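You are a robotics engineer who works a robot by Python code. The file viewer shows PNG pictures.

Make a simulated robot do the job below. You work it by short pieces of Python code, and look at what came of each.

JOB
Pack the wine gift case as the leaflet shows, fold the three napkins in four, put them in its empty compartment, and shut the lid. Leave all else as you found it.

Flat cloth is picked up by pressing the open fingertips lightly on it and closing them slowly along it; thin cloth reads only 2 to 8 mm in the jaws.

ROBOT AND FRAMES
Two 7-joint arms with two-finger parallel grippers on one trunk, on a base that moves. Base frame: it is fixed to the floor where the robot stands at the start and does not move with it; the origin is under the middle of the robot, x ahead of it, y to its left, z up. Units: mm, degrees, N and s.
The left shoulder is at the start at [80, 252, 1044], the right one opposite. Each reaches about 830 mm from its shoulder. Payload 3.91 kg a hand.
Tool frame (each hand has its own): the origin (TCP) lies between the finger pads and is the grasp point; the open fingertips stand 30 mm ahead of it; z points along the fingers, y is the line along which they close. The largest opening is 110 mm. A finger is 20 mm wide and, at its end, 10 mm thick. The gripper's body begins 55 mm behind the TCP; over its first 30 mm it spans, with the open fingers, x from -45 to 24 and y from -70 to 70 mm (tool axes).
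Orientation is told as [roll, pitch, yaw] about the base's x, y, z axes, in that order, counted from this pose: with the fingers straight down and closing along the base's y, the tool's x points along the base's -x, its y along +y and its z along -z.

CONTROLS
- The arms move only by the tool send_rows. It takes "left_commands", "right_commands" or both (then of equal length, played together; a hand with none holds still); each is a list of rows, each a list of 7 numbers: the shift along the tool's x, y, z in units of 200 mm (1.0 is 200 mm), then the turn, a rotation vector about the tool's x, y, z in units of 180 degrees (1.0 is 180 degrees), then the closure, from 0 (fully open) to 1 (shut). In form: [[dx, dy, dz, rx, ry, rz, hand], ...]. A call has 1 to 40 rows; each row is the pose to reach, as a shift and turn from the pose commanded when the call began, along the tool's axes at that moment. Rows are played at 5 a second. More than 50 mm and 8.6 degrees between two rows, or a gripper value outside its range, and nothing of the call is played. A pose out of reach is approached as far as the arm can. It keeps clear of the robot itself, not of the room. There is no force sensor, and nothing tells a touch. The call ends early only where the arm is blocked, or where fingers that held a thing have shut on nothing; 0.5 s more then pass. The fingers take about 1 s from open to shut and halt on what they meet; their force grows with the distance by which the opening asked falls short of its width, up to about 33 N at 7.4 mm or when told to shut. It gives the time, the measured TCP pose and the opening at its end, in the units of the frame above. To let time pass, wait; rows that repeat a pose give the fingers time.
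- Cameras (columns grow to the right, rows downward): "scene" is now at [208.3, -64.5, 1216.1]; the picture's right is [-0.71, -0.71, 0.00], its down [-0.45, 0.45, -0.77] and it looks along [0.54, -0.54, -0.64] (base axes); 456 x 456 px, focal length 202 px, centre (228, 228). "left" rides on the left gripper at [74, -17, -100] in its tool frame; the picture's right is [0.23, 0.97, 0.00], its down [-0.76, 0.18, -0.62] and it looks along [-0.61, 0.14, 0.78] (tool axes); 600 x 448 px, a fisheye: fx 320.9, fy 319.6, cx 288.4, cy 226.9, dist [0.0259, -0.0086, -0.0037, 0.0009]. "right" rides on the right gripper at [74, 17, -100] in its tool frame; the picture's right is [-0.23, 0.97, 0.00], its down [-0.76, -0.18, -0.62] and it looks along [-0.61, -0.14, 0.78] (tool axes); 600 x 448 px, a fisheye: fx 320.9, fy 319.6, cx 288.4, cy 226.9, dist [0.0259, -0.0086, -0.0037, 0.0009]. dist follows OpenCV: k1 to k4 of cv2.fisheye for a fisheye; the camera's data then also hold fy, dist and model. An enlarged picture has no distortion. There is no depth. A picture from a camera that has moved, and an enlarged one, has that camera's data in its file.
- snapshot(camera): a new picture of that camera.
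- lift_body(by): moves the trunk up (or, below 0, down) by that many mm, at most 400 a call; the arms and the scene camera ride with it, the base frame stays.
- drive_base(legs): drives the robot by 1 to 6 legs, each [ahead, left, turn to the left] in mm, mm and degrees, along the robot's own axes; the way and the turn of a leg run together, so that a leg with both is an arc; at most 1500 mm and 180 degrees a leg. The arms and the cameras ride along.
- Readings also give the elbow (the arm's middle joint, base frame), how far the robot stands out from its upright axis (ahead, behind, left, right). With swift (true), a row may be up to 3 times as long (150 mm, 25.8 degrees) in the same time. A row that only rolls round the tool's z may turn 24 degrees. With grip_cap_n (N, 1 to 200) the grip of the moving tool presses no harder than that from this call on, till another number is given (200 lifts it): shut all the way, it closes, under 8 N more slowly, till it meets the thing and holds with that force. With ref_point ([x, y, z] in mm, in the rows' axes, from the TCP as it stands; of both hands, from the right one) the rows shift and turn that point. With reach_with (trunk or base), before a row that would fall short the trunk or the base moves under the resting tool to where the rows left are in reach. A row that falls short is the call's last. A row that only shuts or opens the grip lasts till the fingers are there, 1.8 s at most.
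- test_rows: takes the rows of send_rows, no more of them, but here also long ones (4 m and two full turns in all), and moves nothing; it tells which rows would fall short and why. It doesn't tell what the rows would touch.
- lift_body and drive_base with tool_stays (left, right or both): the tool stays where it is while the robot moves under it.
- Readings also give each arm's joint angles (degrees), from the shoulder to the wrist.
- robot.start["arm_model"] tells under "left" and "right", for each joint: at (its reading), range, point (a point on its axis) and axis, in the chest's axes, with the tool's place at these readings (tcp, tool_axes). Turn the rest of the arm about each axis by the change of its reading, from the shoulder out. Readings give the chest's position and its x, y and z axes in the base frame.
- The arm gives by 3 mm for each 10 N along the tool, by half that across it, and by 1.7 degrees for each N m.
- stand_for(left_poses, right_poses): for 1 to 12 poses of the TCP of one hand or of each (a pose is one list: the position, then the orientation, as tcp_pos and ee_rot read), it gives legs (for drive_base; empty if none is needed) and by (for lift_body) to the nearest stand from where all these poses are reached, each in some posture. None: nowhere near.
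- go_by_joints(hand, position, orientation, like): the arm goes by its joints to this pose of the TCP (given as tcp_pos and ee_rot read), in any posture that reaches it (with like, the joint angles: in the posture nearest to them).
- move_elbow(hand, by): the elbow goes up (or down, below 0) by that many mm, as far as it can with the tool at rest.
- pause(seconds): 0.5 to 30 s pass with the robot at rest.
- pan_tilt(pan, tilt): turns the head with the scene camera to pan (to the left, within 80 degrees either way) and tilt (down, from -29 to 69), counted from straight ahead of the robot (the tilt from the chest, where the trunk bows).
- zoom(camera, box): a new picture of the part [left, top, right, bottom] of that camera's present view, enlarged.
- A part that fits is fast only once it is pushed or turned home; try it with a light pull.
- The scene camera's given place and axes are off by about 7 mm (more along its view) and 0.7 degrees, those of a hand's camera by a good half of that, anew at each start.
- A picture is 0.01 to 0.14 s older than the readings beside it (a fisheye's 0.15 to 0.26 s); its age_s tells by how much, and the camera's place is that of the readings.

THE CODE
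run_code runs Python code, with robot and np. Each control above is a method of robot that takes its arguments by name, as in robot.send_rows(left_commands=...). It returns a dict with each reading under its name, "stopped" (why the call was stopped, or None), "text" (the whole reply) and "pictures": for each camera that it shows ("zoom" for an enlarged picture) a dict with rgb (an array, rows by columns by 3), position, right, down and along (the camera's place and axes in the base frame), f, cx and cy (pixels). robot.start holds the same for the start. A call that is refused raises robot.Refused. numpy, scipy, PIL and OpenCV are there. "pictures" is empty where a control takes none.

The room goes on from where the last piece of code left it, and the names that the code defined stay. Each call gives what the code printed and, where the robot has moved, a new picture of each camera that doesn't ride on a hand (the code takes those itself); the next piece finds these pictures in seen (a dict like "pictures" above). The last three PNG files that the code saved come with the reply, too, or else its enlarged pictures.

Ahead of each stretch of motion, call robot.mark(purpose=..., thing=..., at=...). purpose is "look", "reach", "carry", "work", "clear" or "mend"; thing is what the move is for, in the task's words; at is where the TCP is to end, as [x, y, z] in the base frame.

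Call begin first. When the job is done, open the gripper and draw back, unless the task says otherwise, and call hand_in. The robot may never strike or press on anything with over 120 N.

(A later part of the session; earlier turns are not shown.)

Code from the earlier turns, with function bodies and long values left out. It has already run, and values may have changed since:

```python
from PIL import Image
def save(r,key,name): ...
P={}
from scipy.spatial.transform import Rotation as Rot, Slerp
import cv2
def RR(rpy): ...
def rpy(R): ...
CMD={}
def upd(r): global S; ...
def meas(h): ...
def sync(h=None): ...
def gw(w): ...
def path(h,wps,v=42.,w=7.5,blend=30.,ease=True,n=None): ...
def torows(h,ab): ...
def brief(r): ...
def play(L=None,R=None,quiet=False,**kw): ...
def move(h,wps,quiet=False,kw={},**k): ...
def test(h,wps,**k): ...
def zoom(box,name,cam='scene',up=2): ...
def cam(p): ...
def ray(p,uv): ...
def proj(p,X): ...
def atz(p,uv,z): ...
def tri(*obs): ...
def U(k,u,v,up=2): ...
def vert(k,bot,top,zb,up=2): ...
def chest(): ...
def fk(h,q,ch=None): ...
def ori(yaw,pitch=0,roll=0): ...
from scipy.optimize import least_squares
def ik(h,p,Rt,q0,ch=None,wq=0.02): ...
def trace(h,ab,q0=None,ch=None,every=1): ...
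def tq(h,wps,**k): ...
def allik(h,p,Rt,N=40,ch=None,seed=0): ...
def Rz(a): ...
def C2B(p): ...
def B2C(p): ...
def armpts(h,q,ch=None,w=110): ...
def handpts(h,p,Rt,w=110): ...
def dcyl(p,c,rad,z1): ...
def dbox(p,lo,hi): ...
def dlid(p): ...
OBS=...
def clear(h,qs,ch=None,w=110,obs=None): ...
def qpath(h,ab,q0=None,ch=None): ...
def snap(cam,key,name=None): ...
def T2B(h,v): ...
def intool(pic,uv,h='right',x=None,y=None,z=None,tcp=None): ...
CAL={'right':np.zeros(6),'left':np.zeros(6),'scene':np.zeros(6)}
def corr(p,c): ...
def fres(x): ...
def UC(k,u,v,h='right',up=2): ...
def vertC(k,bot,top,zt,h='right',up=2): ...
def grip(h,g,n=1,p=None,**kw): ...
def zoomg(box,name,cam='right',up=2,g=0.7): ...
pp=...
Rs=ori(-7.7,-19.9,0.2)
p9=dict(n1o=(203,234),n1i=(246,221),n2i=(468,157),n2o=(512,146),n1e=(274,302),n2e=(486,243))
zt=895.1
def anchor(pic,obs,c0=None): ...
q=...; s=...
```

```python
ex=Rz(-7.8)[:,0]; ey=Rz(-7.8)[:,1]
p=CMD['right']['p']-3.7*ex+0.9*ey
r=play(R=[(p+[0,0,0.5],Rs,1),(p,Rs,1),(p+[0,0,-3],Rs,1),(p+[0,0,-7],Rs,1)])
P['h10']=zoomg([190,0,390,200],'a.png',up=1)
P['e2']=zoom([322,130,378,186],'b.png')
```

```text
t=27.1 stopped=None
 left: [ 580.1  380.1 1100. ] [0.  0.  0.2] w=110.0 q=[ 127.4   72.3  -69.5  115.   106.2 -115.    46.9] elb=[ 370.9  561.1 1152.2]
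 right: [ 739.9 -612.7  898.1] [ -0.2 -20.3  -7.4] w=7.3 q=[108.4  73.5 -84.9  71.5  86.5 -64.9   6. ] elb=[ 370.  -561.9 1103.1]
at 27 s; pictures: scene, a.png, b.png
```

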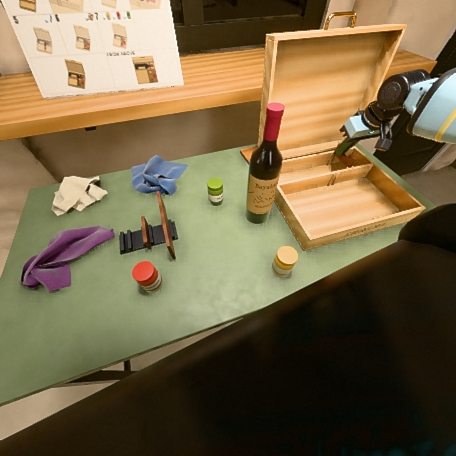

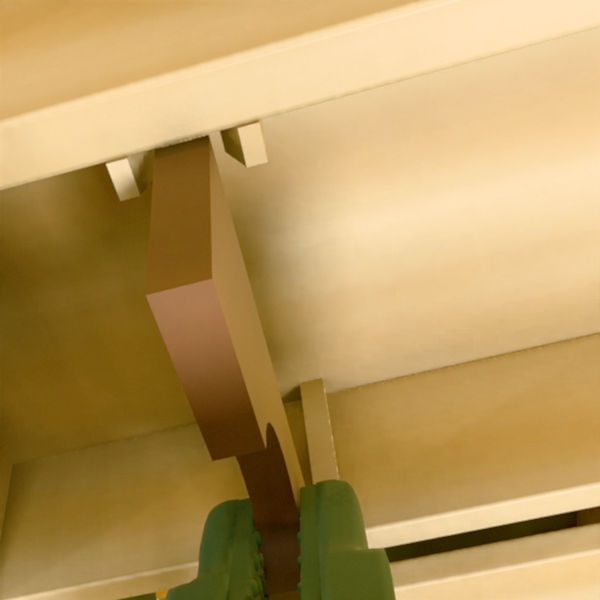

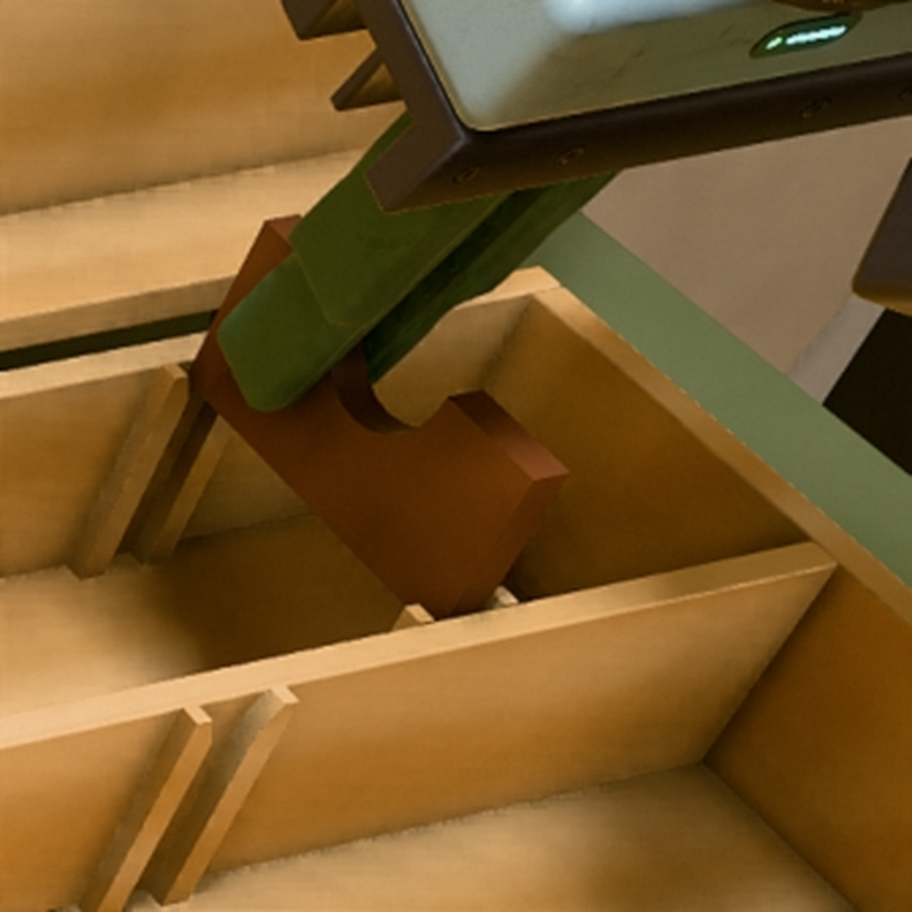

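```python
p=CMD['right']['p']
r=move('right',[(p+[0,0,-46],Rs,1)],v=12)
P['h11']=zoomg([150,0,450,300],'a.png',up=1)
P['e3']=zoom([322,130,378,186],'b.png')
```

```text
t=28.9 stopped=None
 left: [ 580.   380.2 1100.2] [0.  0.  0.2] w=110.0 q=[ 127.7   72.2  -69.3  114.9  106.4 -115.3   47. ] elb=[ 371.9  560.9 1151. ]
 right: [ 740.  -612.5  853.4] [  0.2 -20.1  -7.5] w=7.3 q=[106.5  72.1 -89.9  69.2  89.  -58.4   5.1] elb=[ 376.1 -558.9 1092.9]
off cmd right [1.4 0.2 3.4]
at 29 s; pictures: scene, a.png, b.png
```

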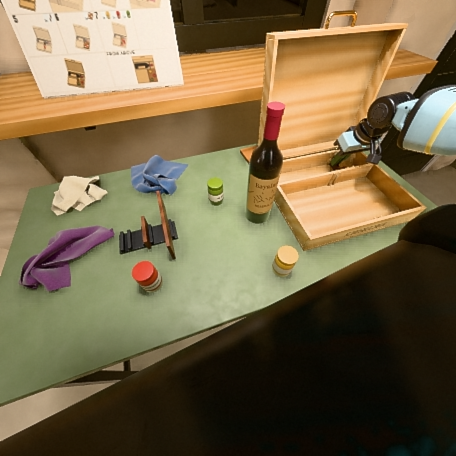

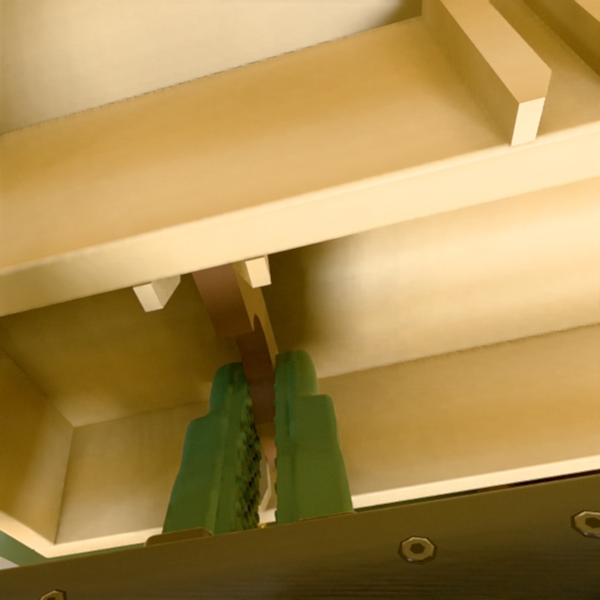

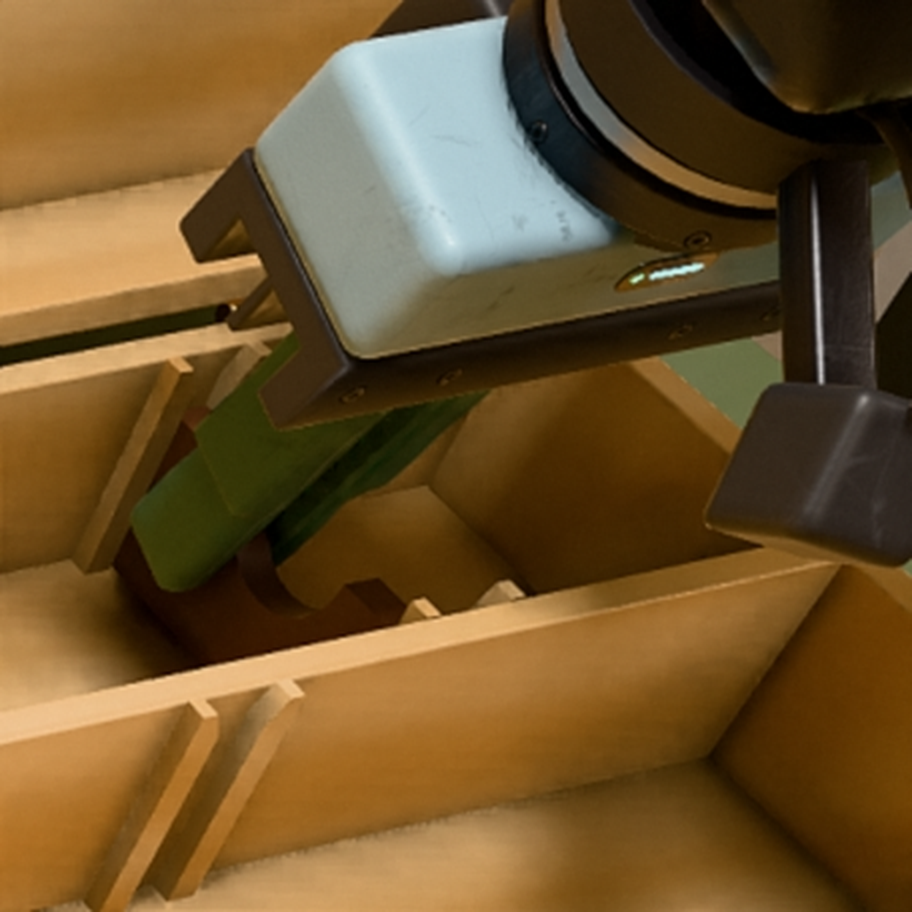

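```python
SLOT1=meas('right')
# bundle adjustment of the scene camera: name -> list of (picture, uv)
def u2(k,u,v): return (k,(u/2,v/2))
ob={'crfar':[u2('d2',149,404),u2('r1',255,296),u2('r6',170,362)],'crnear':[u2('d2',160,711),u2('r1',175,513),u2('r6',160,594)],
'dvfar':[u2('d2',571,58),u2('r1',682,128),u2('r6',587,55)],'dvnear':[u2('d2',691,682),u2('r1',621,599),u2('r6',650,518)],
'FL':[u2('d3',231,683),u2('c1',230,531),u2('r5',385,658),('z0',(212,361))],'FR':[u2('d3',890,500),u2('c1',885,393),('z0',(388.5,277))],'BRi':[u2('e1',533,295),u2('c2',511,168)],
'FLb':[u2('d3',194,746),u2('c1',208,626),u2('r5',325,795)],'n1e':[u2('e1',492,589),u2('c2',459,333)],'n2e':[u2('e1',416,604),u2('c2',405,340)],
'rackNR':[u2('d2',805,602),u2('r1',721,658),u2('r6',814,577)],'tray':[u2('d1',299,391),u2('r2',323,325)],'NL':[u2('t1',316,453)]}
anch={'crfar':([787,82.3,843],3),'crnear':([700.4,92.3,843],3),'n1e':([686.7,-612.7,859],2.5),'n2e':([689.6,-597.4,859],2.5),'BRi':([759,-695.5,859],3),'NL':([511,418,795],5)}
names=list(ob); late={'d1','d2','d3','e1'}
def pc(k,x):
    q=corr(P[k],x[:6])
    if k not in late:
        Rm=Rz(x[8]); q['position']=Rm@q['position']+np.array([x[6],x[7],0])
        for a in('right','down','along'): q[a]=Rm@q[a]
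    return q
X0=np.array([anch[n][0] if n in anch else tri(*[(P[k],uv) for k,uv in ob[n]])[0] for n in names])
def f(x):
    X=x[9:].reshape(-1,3); out=[x[:2]/6,[x[2]/10],x[3:6]/0.7,x[6:8]/1.5,[x[8]/0.3]]
    for i,n in enumerate(names):
        for k,uv in ob[n]:
            q=pc(k,x); out.append((proj(q,X[i])-uv)/q['f']*700/0.8)
        if n in anch: out.append((X[i]-anch[n][0])/anch[n][1])
    g=lambda n:X[names.index(n)]
    out.append([(g('FL')[2]-g('BRi')[2])/0.7,(g('FR')[2]-g('BRi')[2])/0.7]+[(g(n)[2]-g('FLb')[2])/0.7 for n in('rackNR','tray','NL')])
    return np.concatenate(out)
s=least_squares(f,np.r_[np.zeros(9),X0.ravel()]); print(s.x[:9].round(2).tolist(),s.cost,np.abs(s.fun).max())
BA=dict(zip(names,s.x[9:].reshape(-1,3)))
for n in names: print(n,BA[n])
CAL['scene']=s.x[:6]; XB=s.x[:9].copy()
print('lid TL',tri((pc('r4',XB),(49,39.5)),(corr(P['s4'],XB[:6]),(274,34))))
P['e4']=zoom([250,0,420,170],'a.png')
P['e5']=zoom([205,95,335,225],'b.png')
```

```text
[0.7, 2.01, 8.6, 0.24, -0.06, -0.12, -1.1, -0.36, 0.06] 8.542304759719869 1.1339781287015758
crfar [784.2  85.7 841.9]
crnear [698.4  94.7 842.6]
dvfar [820.3 -29.8 872.1]
dvnear [638.  -10.  872.9]
FL [ 522.2 -320.   858. ]
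FR [ 474.3 -664.4  858.1]
BRi [ 758.9 -695.2  858. ]
FLb [ 523.6 -323.8  798.8]
n1e [ 687.7 -613.5  858.9]
n2e [ 690.8 -597.5  858.7]
rackNR [697.9 -36.2 798.8]
tray [ 977.2 -365.   798.7]
NL [506.7 416.4 798.6]
lid TL (array([ 799.3, -321.2, 1165.7]), array([5.2, 5.2]))
at 29 s; pictures: a.png, b.png
```

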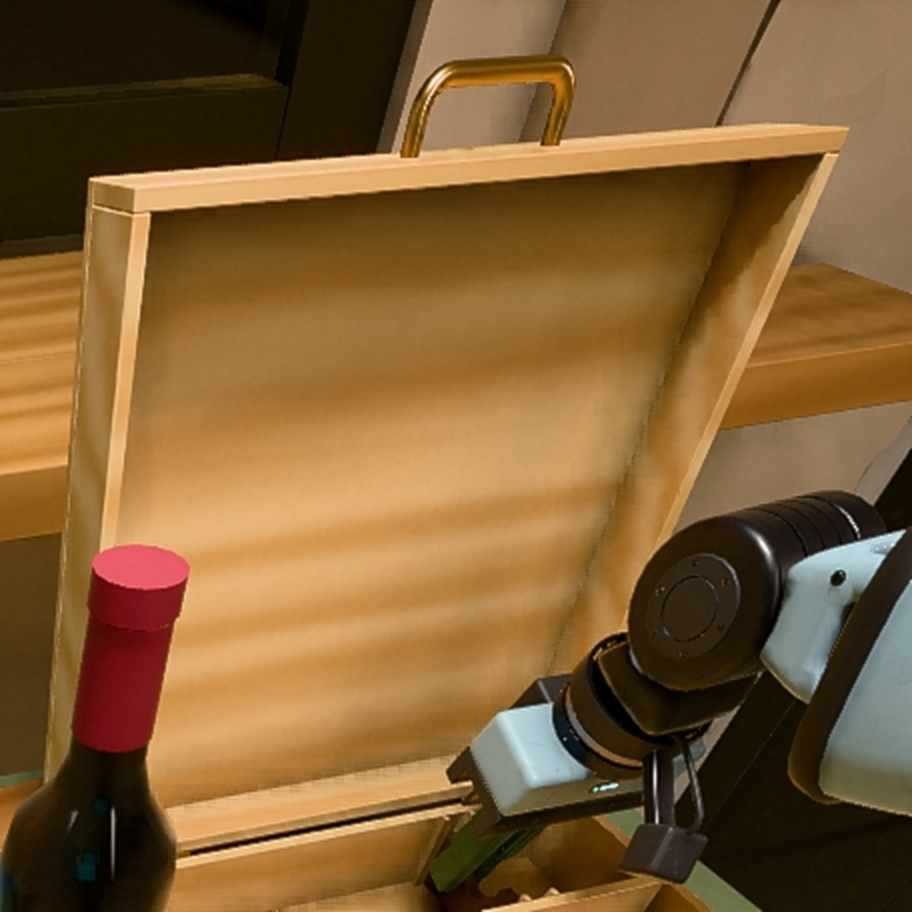

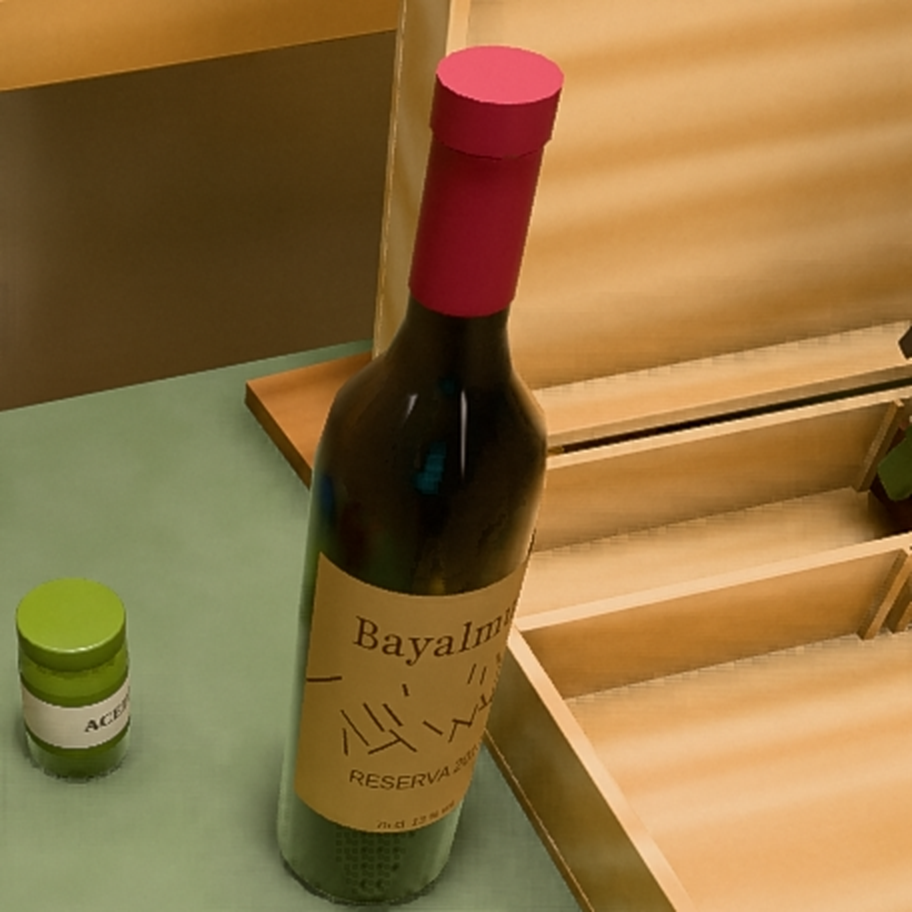

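```python
ZT=798.8
def US(k,u,v,up=2): return (corr(P[k],CAL['scene']),(u/up,v/up))
CO=np.array([522.6,-321,ZT]); CY=-7.85
for k,v in dict(FLo=(231,683),FRo=(890,500),BRo=(488,149),FLi=(234,664),FRi=(862,490),midLf=(52,372),midRf=(591,254),midRb=(579,245),ribM1=(362,304),ribM2=(396,297),ribF1=(598,554),ribF2=(633,545),ribB1=(357,184),ribB2=(384,179)).items(): print(k,B2C(atz(*US('d3',*v),858.3)))
print('n ribs',B2C([688.15,-605.05,859]))
for z in(1140,1150,1160):
    a=atz(*US('e4',134,187),z);b=atz(*US('e4',849,128),z); print(z,B2C(a),B2C(b),np.linalg.norm(a-b),B2C(atz(*US('e4',90,178),z)))
# bottle
a=atz(*US('e5',279,840),ZT+3);b=atz(*US('e5',452,860),ZT+3);c=atz(*US('e5',362,905),ZT); print(a,b,c,np.linalg.norm(a-b),(a+b)/2)
print('top',tri((pc('r4',XB),(52.5,176.5)),US('e5',500,75),(pc('c3',XB),(50,68.5))))
def circ(c,rad,ax=(0,0,1),n=60):
    ax=np.array(ax,float); u=np.cross(ax,[0.3,0.5,0.1]); u/=np.linalg.norm(u); v=np.cross(ax,u); t=np.linspace(0,2*np.pi,n)
    return np.array(c)+rad*(np.outer(np.cos(t),u)+np.outer(np.sin(t),v))
def overlay(pic,curves,name,c=None,up=2,g=1):
    im=cv2.resize((255*(pic['rgb']/255.)**g).astype('uint8'),None,fx=up,fy=up,interpolation=cv2.INTER_CUBIC); q=corr(pic,c) if c is not None else pic
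    for cu in curves:
        uv=proj(q,np.array(cu,float))*up-0.5
        cv2.polylines(im,[(uv*16).astype(np.int32)],False,(0,255,255),1,cv2.LINE_AA,4)
    Image.fromarray(im).save(name)
BT=np.array([689,-275.])
overlay(P['e5'],[circ([*BT,ZT+h],rr) for h,rr in[(2,37),(185,37),(235,14.5),(300,15.5),(285,15.5)]],'a.png',CAL['scene'])
```

```text
FLo [-0.7  1.2 59.5]
FRo [  -1.3 -346.1   59.5]
BRo [ 293.3 -346.9   59.5]
FLi [ 7.3 -4.9 59.5]
FRi [   7.4 -338.6   59.5]
midLf [192.   -8.2  59.5]
midRf [ 190.9 -337.4   59.5]
midRb [ 199.5 -336.4   59.5]
ribM1 [ 191.4 -190.3   59.5]
ribM2 [ 191.1 -211.2   59.5]
ribF1 [  11.8 -193.    59.5]
ribF2 [  11.5 -211.8   59.5]
ribB1 [ 285.7 -249.9   59.5]
ribB2 [ 285.3 -268.1   59.5]
n ribs [ 202.8 -258.8   60.2]
1140 [401.7 -32.8 341.2] [ 400.5 -423.3  341.2] 390.5173426287829 [421.6 -20.4 341.2]
1150 [355.   -9.3 351.2] [ 353.9 -368.9  351.2] 359.5510118736435 [373.3   2.2 351.2]
1160 [308.4  14.2 361.2] [ 307.3 -314.4  361.2] 328.58468111850425 [325.   24.7 361.2]
[ 694.7 -237.9  801.8] [ 654.9 -298.3  801.8] [ 652.1 -254.2  798.8] 72.3039011523161 [ 674.8 -268.1  801.8]
top (array([ 683.9, -272.2, 1100.1]), array([0.3, 0.2, 0.1]))
at 29 s; pictures: a.png
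```

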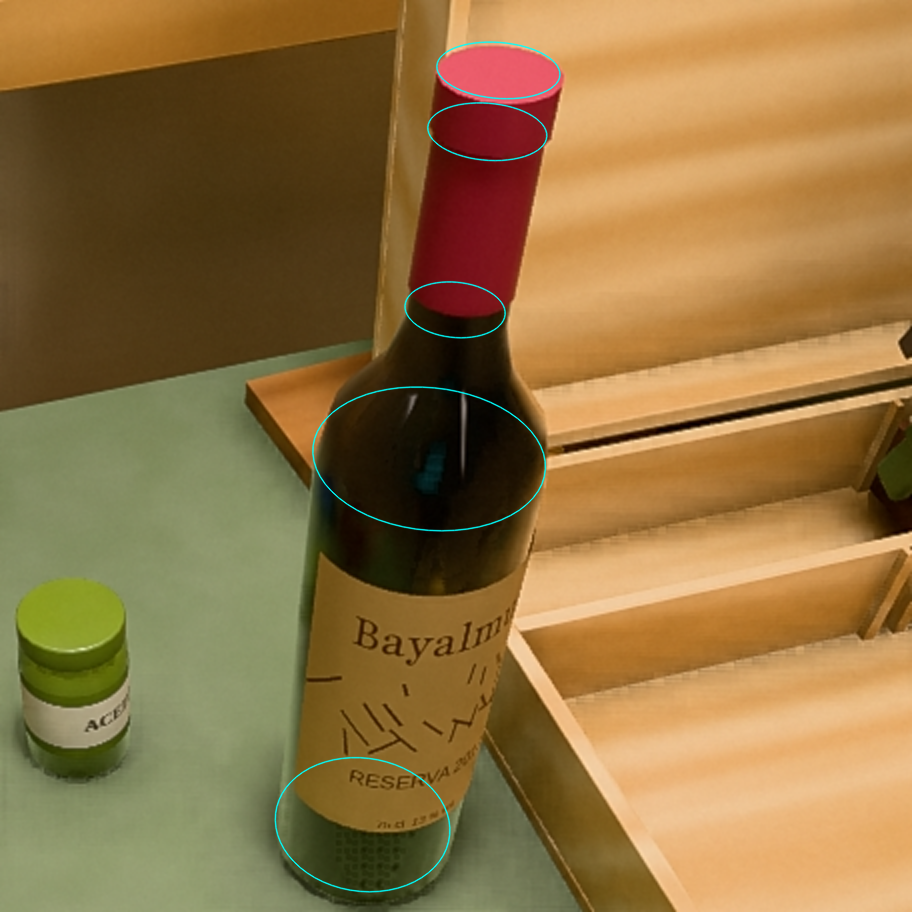

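```python
BT=np.array([682.5,-273.]); LEAN=7
ex=Rz(CY)[:,0]; ey=Rz(CY)[:,1]
def Rax(ax,a): return Rot.from_rotvec(np.array(ax,float)*np.radians(a)).as_matrix()
def dlid(p):
    c=B2C(p)-np.array([297,0,62]); c=Rot.from_euler('y',LEAN,degrees=True).as_matrix().T@c
    return min(dbox(c,[40,-347,0],[47,0,295]),dbox(c,[0,-8,0],[47,0,295]),dbox(c,[0,-347,0],[47,-339,295]),dbox(c,[0,-347,287],[47,0,295]),dbox(c,[0,-347,0],[47,0,8]),dbox(c,[15,-215,295],[30,-130,335]))
OBS.update(lid=dlid,case=lambda p:dbox(B2C(p),[0,-347,0],[294,0,60]),bottle=lambda p:min(dcyl(p,BT,38,1010),dcyl(p,BT,17,1101)),table=lambda p:p[2]-ZT,
  yellow=lambda p:dcyl(p,(506,-240),24,876),red=lambda p:dcyl(p,(600,53),24,876),green=lambda p:dcyl(p,(788,-183),24,876))
SG=273; DEP=12; RB=37.
def handon(base,th,lam,beta):
    Rb=Rax(ex,th); Rh=Rb@ori(CY-90+lam,-(90-beta))
    return np.array(base)+Rb[:,2]*SG-Rh[:,2]*DEP,Rh
def laypose(th,lift=0.,xc=242.5,y0=-14.,yend=-10.5):
    # contact edge stays, then slides to the left wall
    s=np.clip((th-48)/(76-48),0,1); s=s*s*(3-2*s)
    yc=(y0-2*RB)*(1-s)+(yend-2*RB*np.cos(np.radians(th)))*s
    E=C2B([xc,yc,8+lift]); base=E+Rax(ex,th)@ey*RB
    return handon(base,th,np.interp(th,[0,90],[20,10]),np.interp(th,[0,10,90],[45,43,3]))
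pg,Rbg=handon([*BT,ZT],0,55,45); print(pg,rpy(Rbg))
pre=pg-Rbg[:,2]*60
p0=CMD['right']['p']
wA=[(p0+[0,0,3],Rs,gw(26)),(p0+[-6,0,80],Rs,gw(30)),([610,-500,1010],ori(-20,-25),gw(45)),([560,-330,1090],ori(-35,-38),gw(60)),(pre+[-25,0,5],Rbg,gw(64)),(pre,Rbg,gw(64))]
abA=path('right',wA,blend=40); qs=qpath('right',abA); clear('right',qs[5:],w=64); print(len(abA),qs[-1])
abB=[(pg,Rbg,1),(pg+[0,0,80],Rbg,1),(*laypose(0,75),1),(*laypose(0),1)]+[(*laypose(t),1) for t in range(5,91,5)]
trace('right',abB,q0=qs[-1],every=2); clear('right',qpath('right',abB,qs[-1]),w=30,obs=['lid','case','yellow'])
```

```text
[ 676.3 -267.2 1080.3] [  0.  -45.  -42.8]
{'bottle': (24, 'finger', 8), 'lid': (165, 'finger', 0), 'case': (103, 'finger', 0), 'yellow': (204, 'finger', 5), 'red': (282, 'cam', 10), 'green': (237, 'finger', 10), 'table': (163, 'finger', 0)}
16 [ 147.9   41.4  -95.5  125.9   77.7 -113.6  118.1]
0 [ 676.3 -267.2 1080.3] [  0.  -45.  -42.8] q [ 144.   46. -101.  125.   69. -108.  114.] e0.0 elb [ 480. -469. 1223.] wr [ 578. -176. 1215.]
2 [ 754.1 -396.3 1163.3] [ -0.  -45.  -77.8] q [ 150.   41. -108.   86.   71. -115.  108.] e0.0 elb [ 481. -449. 1255.] wr [ 726. -265. 1298.]
4 [ 750.8 -420.6 1091. ] [  2.2 -41.3 -79.9] q [ 145.   48. -109.   92.   70. -108.  114.] e0.0 elb [ 471. -479. 1221.] wr [ 722. -299. 1234.]
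6 [ 744.1 -469.2 1089.8] [  5.7 -35.1 -83.4] q [ 146.   55. -108.   90.   71. -104.  109.] e0.0 elb [ 442. -508. 1210.] wr [ 713. -363. 1245.]
8 [ 737.5 -516.5 1080.1] [  8.3 -30.2 -86.4] q [ 146.   61. -107.   88.   71.  -99.  105.] e0.0 elb [ 417. -529. 1197.] wr [ 704. -424. 1243.]
10 [ 731.4 -561.4 1062.3] [ 10.1 -25.2 -88.9] q [ 144.   66. -107.   84.   73.  -94.  101.] e0.0 elb [ 398. -543. 1183.] wr [ 696. -482. 1232.]
12 [ 725.8 -602.5 1037.1] [ 11.2 -20.1 -91. ] q [ 142.   69. -107.   78.   76.  -89.   96.] e0.0 elb [ 384. -552. 1170.] wr [ 690. -538. 1212.]
14 [ 721.6 -633.2 1005. ] [ 11.7 -15.  -92.9] q [ 138.   71. -107.   72.   80.  -83.   92.] e0.0 elb [ 379. -557. 1158.] wr [ 685. -583. 1185.]
16 [ 721.  -638.6  967.3] [ 11.7  -9.8 -94.4] q [ 134.   71. -107.   69.   85.  -79.   91.] e0.0 elb [ 380. -557. 1147.] wr [ 685. -604. 1151.]
18 [ 721.8 -634.3  924.9] [ 11.3  -4.7 -95.7] q [ 129.   71. -107.   66.   91.  -74.   91.] e0.0 elb [ 384. -556. 1135.] wr [ 686. -615. 1111.]
20 [ 721.6 -637.   879.3] [ 10.5   0.4 -96.8] q [ 122.   69. -107.   60.   99.  -69.   87.] e0.0 elb [ 394. -552. 1120.] wr [ 687. -634. 1066.]
21 [ 722.  -635.3  855.6] [ 10.    3.  -97.3] q [ 118.   68. -106.   57.  103.  -67.   84.] e0.0 elb [ 401. -548. 1110.] wr [ 688. -641. 1043.]
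{'lid': (8, 'body', 21), 'case': (-37, 'finger', 21), 'yellow': (209, 'cam', 0)}
at 29 s; pictures: none, as the robot has not moved
```

```python
def laypose(th,lift=0.,xc=242.5,y0=-14.,yend=-10.5):
    s=np.clip((th-48)/(76-48),0,1); s=s*s*(3-2*s)
    yc=(y0-2*RB)*(1-s)+(yend-2*RB*np.cos(np.radians(th)))*s
    E=C2B([xc,yc,8+lift]); base=E+Rax(ex,th)@ey*RB
    return handon(base,th,np.interp(th,[0,60,90],[28,14,12]),np.interp(th,[0,10,90],[45,43,-3]))
pg,Rbg=handon([*BT,ZT],0,60,45); pre=pg-Rbg[:,2]*55
wA=[(p0+[0,0,8],Rs,gw(26)),(p0+[-6,0,80],Rs,gw(30)),([610,-500,1010],ori(-20,-25),gw(45)),([570,-340,1095],ori(-33,-38),gw(60)),(pre+[-22,-10,5],Rbg,gw(64)),(pre,Rbg,gw(64))]
full=wA+[(pg,Rbg,1),(pg+[0,0,72],Rbg,1),(*laypose(0,64),1),(*laypose(0),1)]+[(*laypose(t),1) for t in range(15,91,15)]
t=tq('right',full); print(t)
if 'every row' in t:
    robot.mark(purpose='clear',thing='neck cradle',at=list(p0+[0,0,80]))
    grip('right',gw(24),n=1,p=p0+[0.8,0,2.5],quiet=True)
    robot.mark(purpose='reach',thing='wine bottle',at=list(pg))
    r=move('right',wA[1:],blend=40)
    snap('right','R8','b.png'); P['h12']=zoomg([150,60,410,320],'a.png',up=1)
    P['e6']=zoom([315,130,375,190],'c.png')
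```

```text
every row is in reach
t=33.3 stopped=None
 left: [ 580.   380.1 1100.1] [0.  0.  0.2] w=110.0 q=[ 129.1   72.4  -71.2  115.   106.5 -114.7   46.8] elb=[ 370.  561. 1154.]
 right: [ 645.  -243.4 1120.2] [  0.  -45.1 -37.8] w=63.3 q=[ 150.3   44.1  -98.3  128.5   76.4 -108.6  114. ] elb=[ 470. -462. 1255.]
at 33 s; pictures: scene, b.png, a.png, c.png
```

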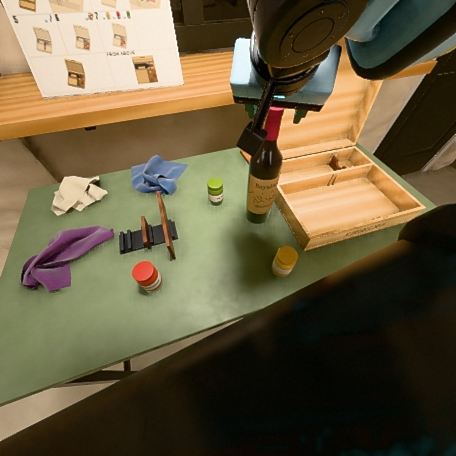

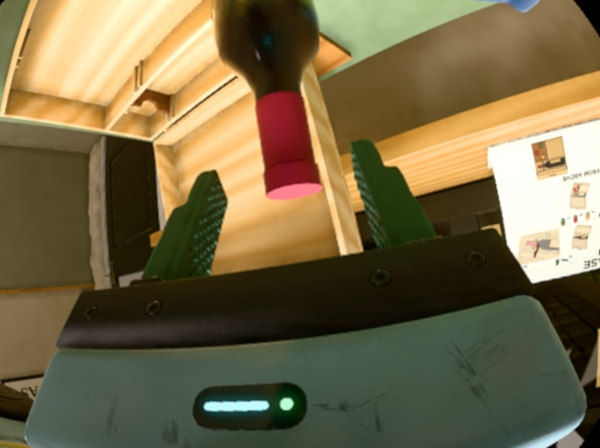

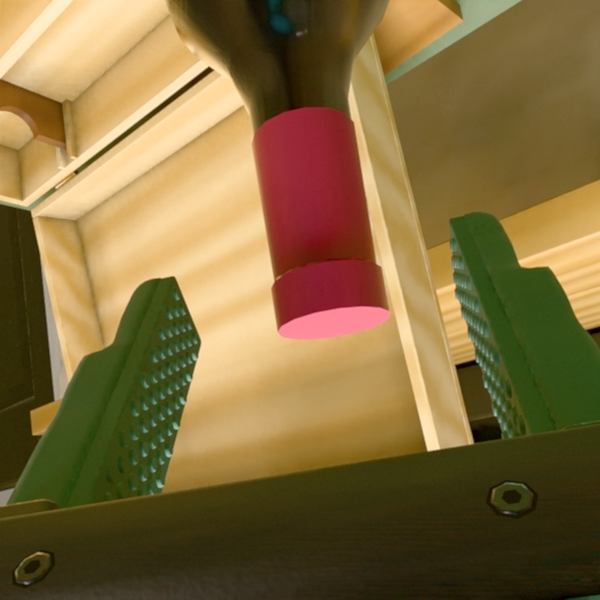

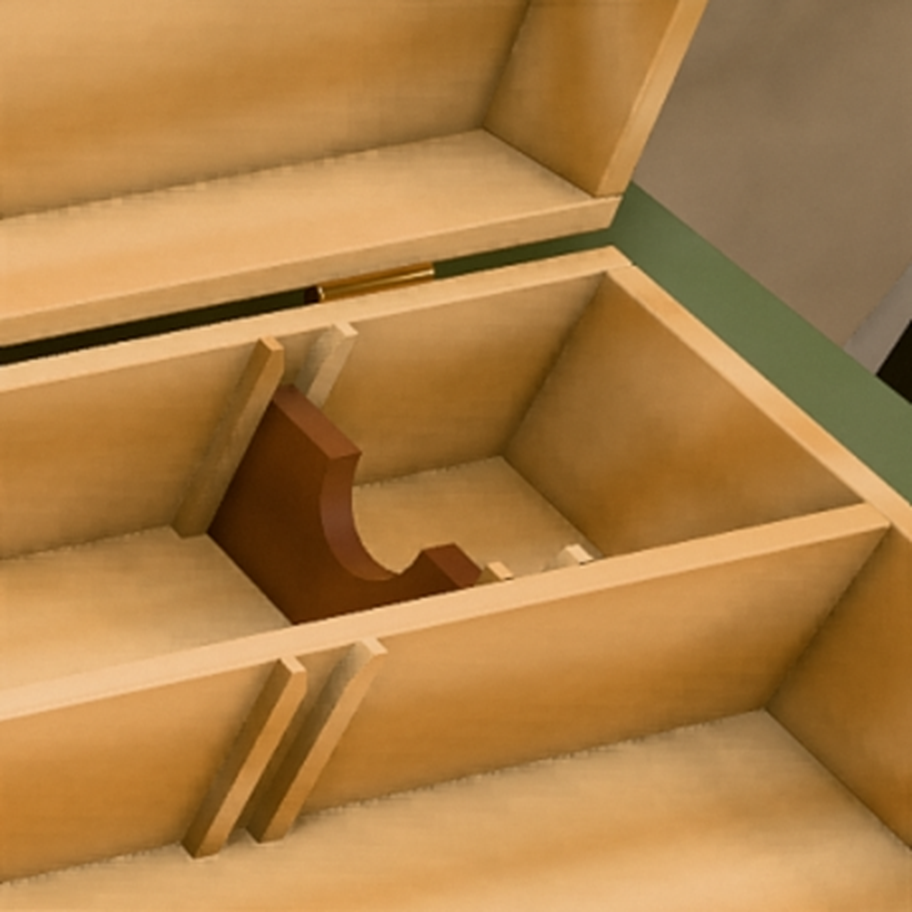

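```python
print(tri(UC('h12',333.5,322.5,up=1),US('e5',500,75)))
o,d1=ray(*UC('h12',278,331,up=1)); _,d2=ray(*UC('h12',390,314,up=1))
a=np.arccos(d1@d2); dm=(d1+d2)/np.linalg.norm(d1+d2)
for D in(31,32): print(D,o+dm*D/2/np.sin(a/2))
overlay(P['h12'],[circ([*BT,ZT+h],rr) for h,rr in[(185,37),(242,15),(301,16),(286,16)]],'a.png',CAL['right'],up=1)
```

```text
(array([ 674.5, -264.9, 1105.1]), array([0.1, 0.1]))
31 [ 680.4 -270.5 1103.2]
32 [ 684.4 -274.3 1101.9]
at 33 s; pictures: a.png
```

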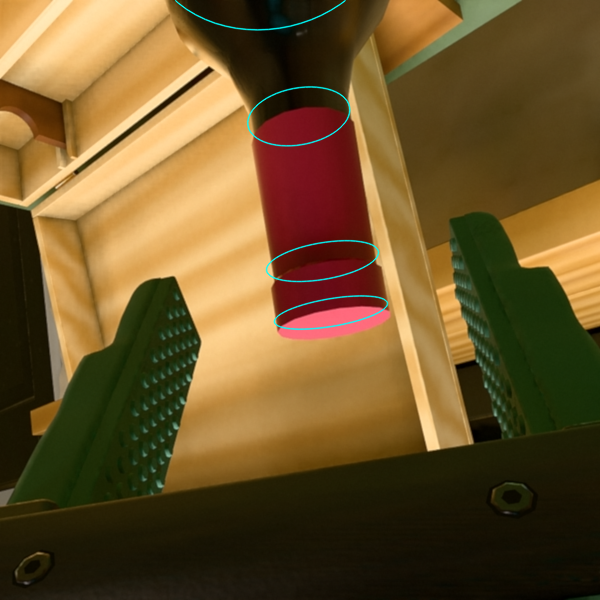

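```python
SG=270; BT=np.array([681.7,-271.8])
pg,Rbg=handon([*BT,ZT+2.5],0,60,45)
ab=path('right',[(pg,Rbg,gw(44))],v=25)
ab+= [(pg,Rbg,1)]
r=play(R=ab)
P['h13']=zoomg([150,60,410,320],'a.png',up=1)
```

```text
t=35.3 stopped=None
 left: [ 580.1  380.2 1100. ] [0.  0.  0.2] w=110.0 q=[ 129.1   72.4  -71.2  115.   106.5 -114.6   46.8] elb=[ 370.  561. 1154.]
 right: [ 675.2 -265.9 1080.4] [ -0.1 -45.1 -37.6] w=29.1 q=[ 145.    47.3 -102.   126.7   67.6 -104.1  110.7] elb=[ 471. -476. 1227.]
at 35 s; pictures: scene, a.png
```

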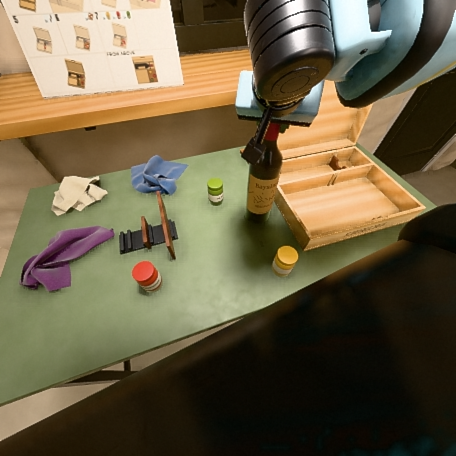

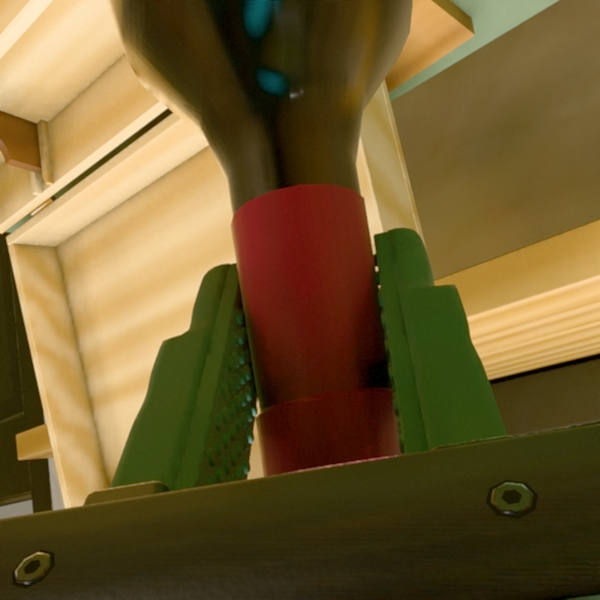

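```python
ph,Rh=laypose(0,74,y0=-17)
wps=[(pg+[0,0,80],Rbg,1),(ph,Rh,1)]
t=tq('right',wps,blend=15); print(t)
if 'every row' in t:
    robot.mark(purpose='carry',thing='wine bottle',at=list(laypose(90)[0]))
    r=move('right',wps,v=28,w=5,blend=15)
    P['e7']=zoom([240,90,350,200],'a.png')
    P['h14']=zoomg([150,60,410,320],'b.png',up=1)
```

```text
every row is in reach
t=38.6 stopped=None
 left: [ 580.5  379.6 1100.1] [0.  0.1 0.2] w=110.0 q=[ 129.1   72.4  -71.2  115.   106.5 -114.7   46.8] elb=[ 370.  561. 1154.]
 right: [ 751.9 -398.5 1161.1] [  0.3 -45.1 -69.7] w=29.0 q=[ 149.6   45.2 -105.    91.8   67.7 -112.2  102.8] elb=[ 470.  -467.1 1247.1]
at 39 s; pictures: scene, a.png, b.png
```

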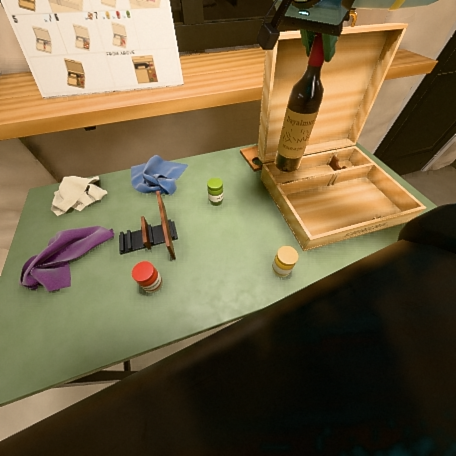

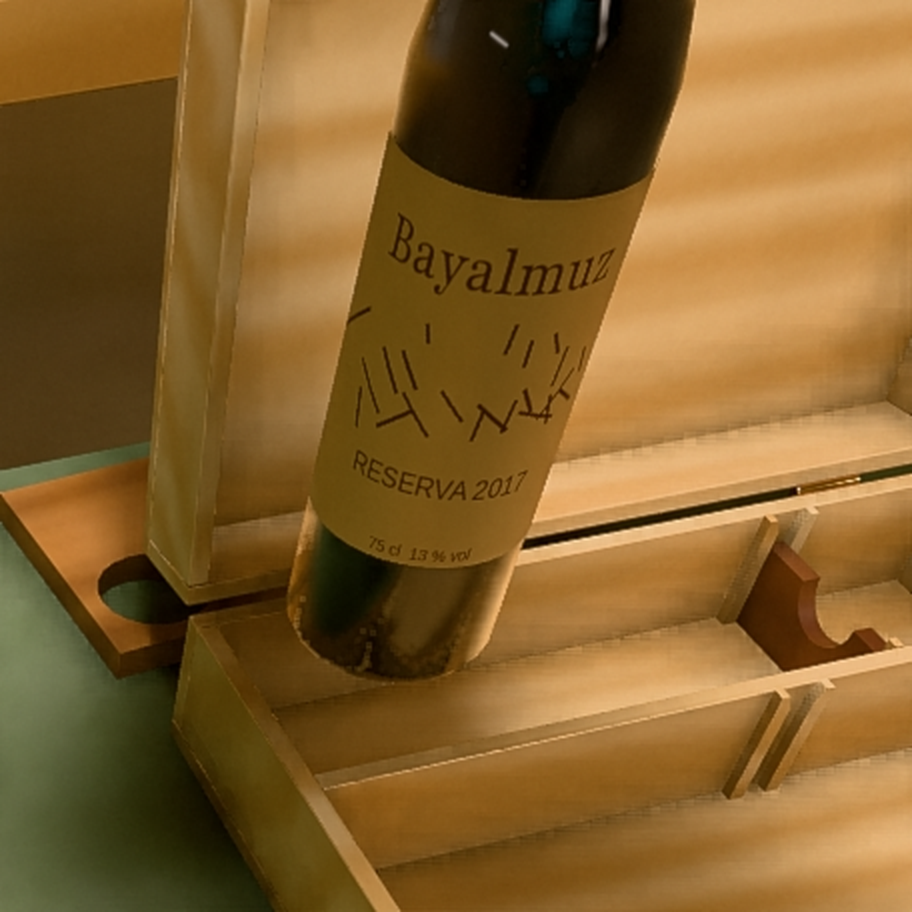

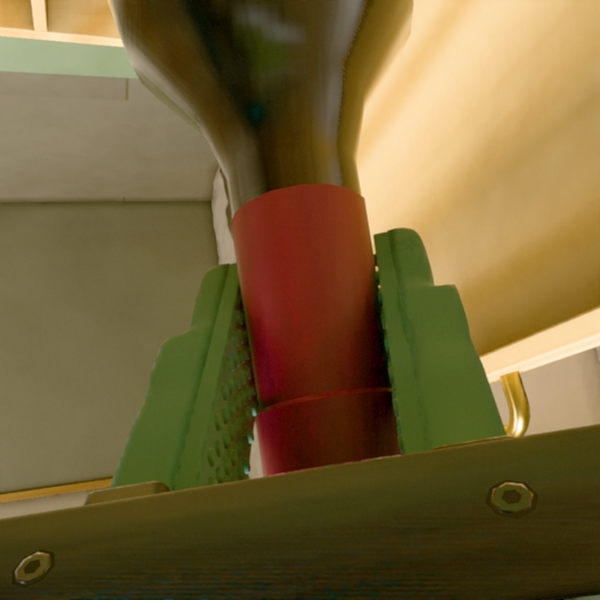

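```python
neck=T2B('right',[0,0,DEP]); base=neck-[0,0,SG+2.5]; print(B2C(base))
def boxc(x0,x1,y0,y1,z): return [C2B([x,y,z]) for x,y in[(x0,y0),(x1,y0),(x1,y1),(x0,y1),(x0,y0)]]
overlay(P['e7'],[circ(base+[0,0,h],rr) for h,rr in[(0,35),(4,37),(185,37)]]+[boxc(199.5,285.5,-7,-338,59.5)],'a.png',CAL['scene'])
print('tray',[atz(*US('e7',*v),ZT+14) for v in[(0,493),(118,653),(148,457),(186,637)]], 'hole',[atz(*US('e7',*v),ZT+14) for v in[(97,587),(150,623),(135,554)]])
```

```text
[241.8 -52.9  81.3]
tray [array([ 977.2, -364.7,  812.8]), array([ 855.5, -358.5,  812.8]), array([ 973.5, -440.3,  812.8]), array([ 852.6, -389.6,  812.8])] hole [array([ 898.1, -371.8,  812.8]), array([ 867.1, -380.4,  812.8]), array([ 911.6, -398.3,  812.8])]
at 39 s; pictures: a.png
```

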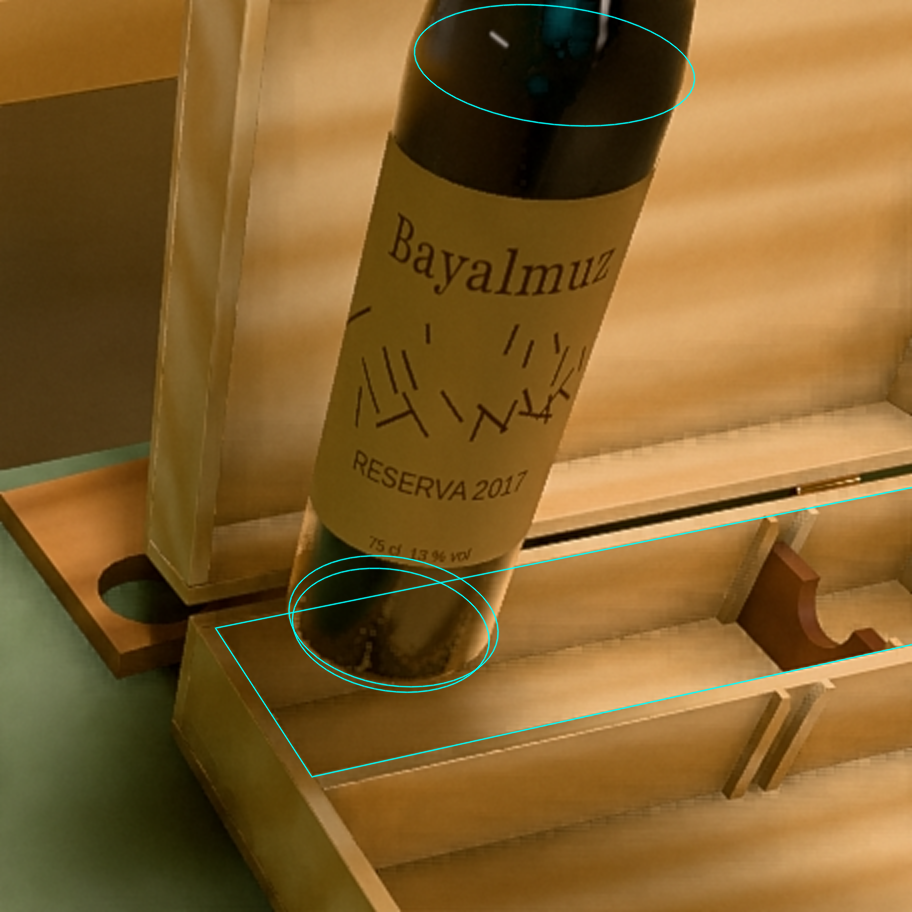

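```python
SG=271.5
lp=lambda th,lift=0.5:laypose(th,lift,xc=241.5 if th<40 else 242.2,y0=-16)
ab=path('right',[(*lp(0,40),1),(*lp(0,2),1)],v=22,blend=0)
ab+=[(*lp(t),1) for t in [1.5,5,10,15,20,25,30,35,40,44,46]]
r=play(R=ab)
P['e8']=zoom([250,50,400,200],'a.png')
P['h15']=zoomg([150,20,410,280],'b.png',up=1)
```

```text
t=42.2 stopped=None
 left: [ 579.2  379.8 1100. ] [0.  0.  0.2] w=110.0 q=[ 129.3   72.4  -71.1  114.9  106.6 -114.9   46.9] elb=[ 371.   561.1 1153. ]
 right: [ 721.6 -609.3 1044. ] [ 14.2 -22.8 -91.1] w=29.3 q=[ 141.6   71.6 -104.5   81.7   71.5  -88.1   96.4] elb=[ 373.  -558.  1164.2]
off cmd right [-2.8 -2.6 10.7]
at 42 s; pictures: scene, a.png, b.png
```

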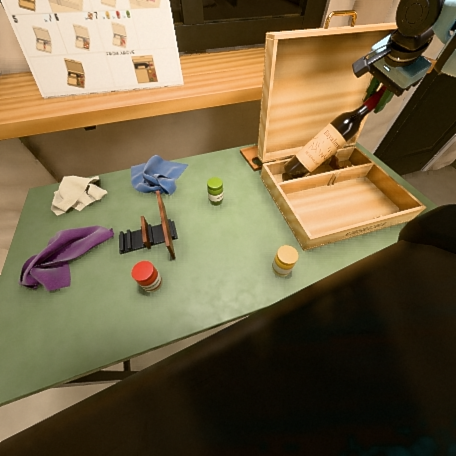

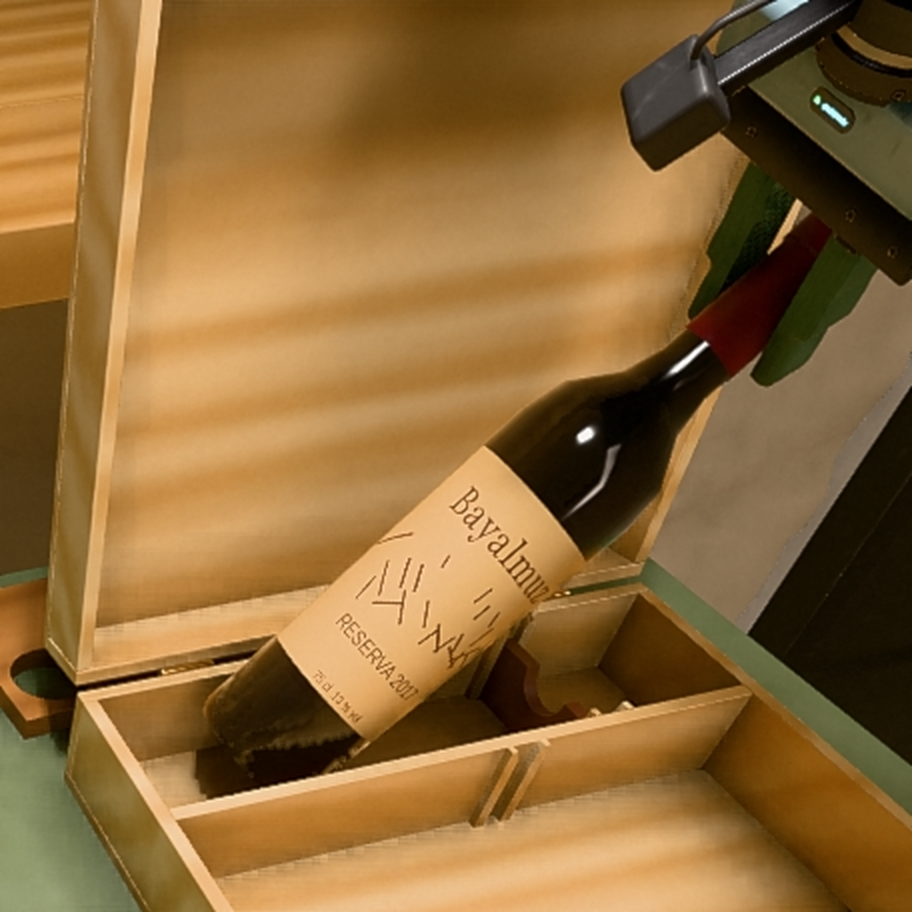

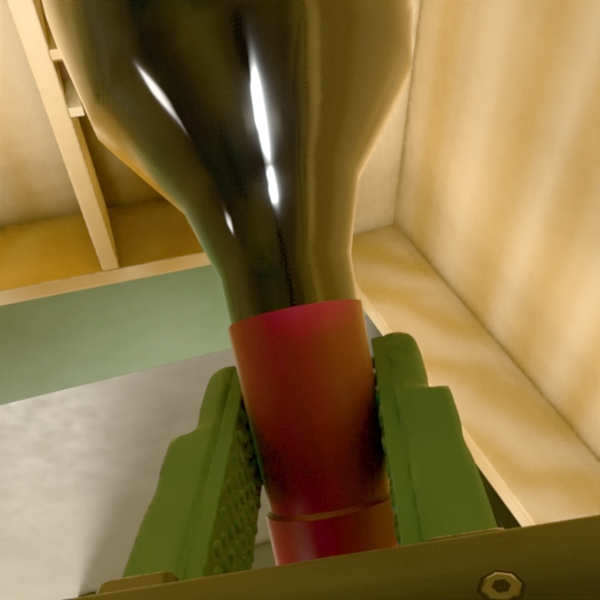

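```python
neck=T2B('right',[0,0,DEP]); print(B2C(neck))
def bmodel(base,ax):
    ax=np.array(ax,float); return [circ(base+ax*h,rr,ax) for h,rr in[(0,35),(3,37),(44,37),(155,37),(190,37),(242,15),(286,16),(301,16)]]
def fitb(neck,sg,xc=242):
    n=B2C(neck)
    from scipy.optimize import brentq
    th=brentq(lambda t:7.5+RB*np.sin(np.radians(t))+sg*np.cos(np.radians(t))-n[2],10,100)
    ax=Rax(ex,th)[:,2]; base=neck-ax*sg; return th,base,ax
th,base,ax=fitb(neck,274); print(th,B2C(base),B2C(base-Rax(ex,th)@ey*RB))
overlay(P['e8'],bmodel(base,ax)+[boxc(199.5,285.5,-7,-338,59.5)],'a.png',CAL['scene'])
overlay(P['h15'],bmodel(base,ax)[3:],'b.png',CAL['right'],up=1,g=0.7)
```

```text
[ 240.  -262.5  234.5]
42.51276862393777 [240.  -77.4  32.5] [ 240.  -104.7    7.5]
at 42 s; pictures: a.png, b.png
```

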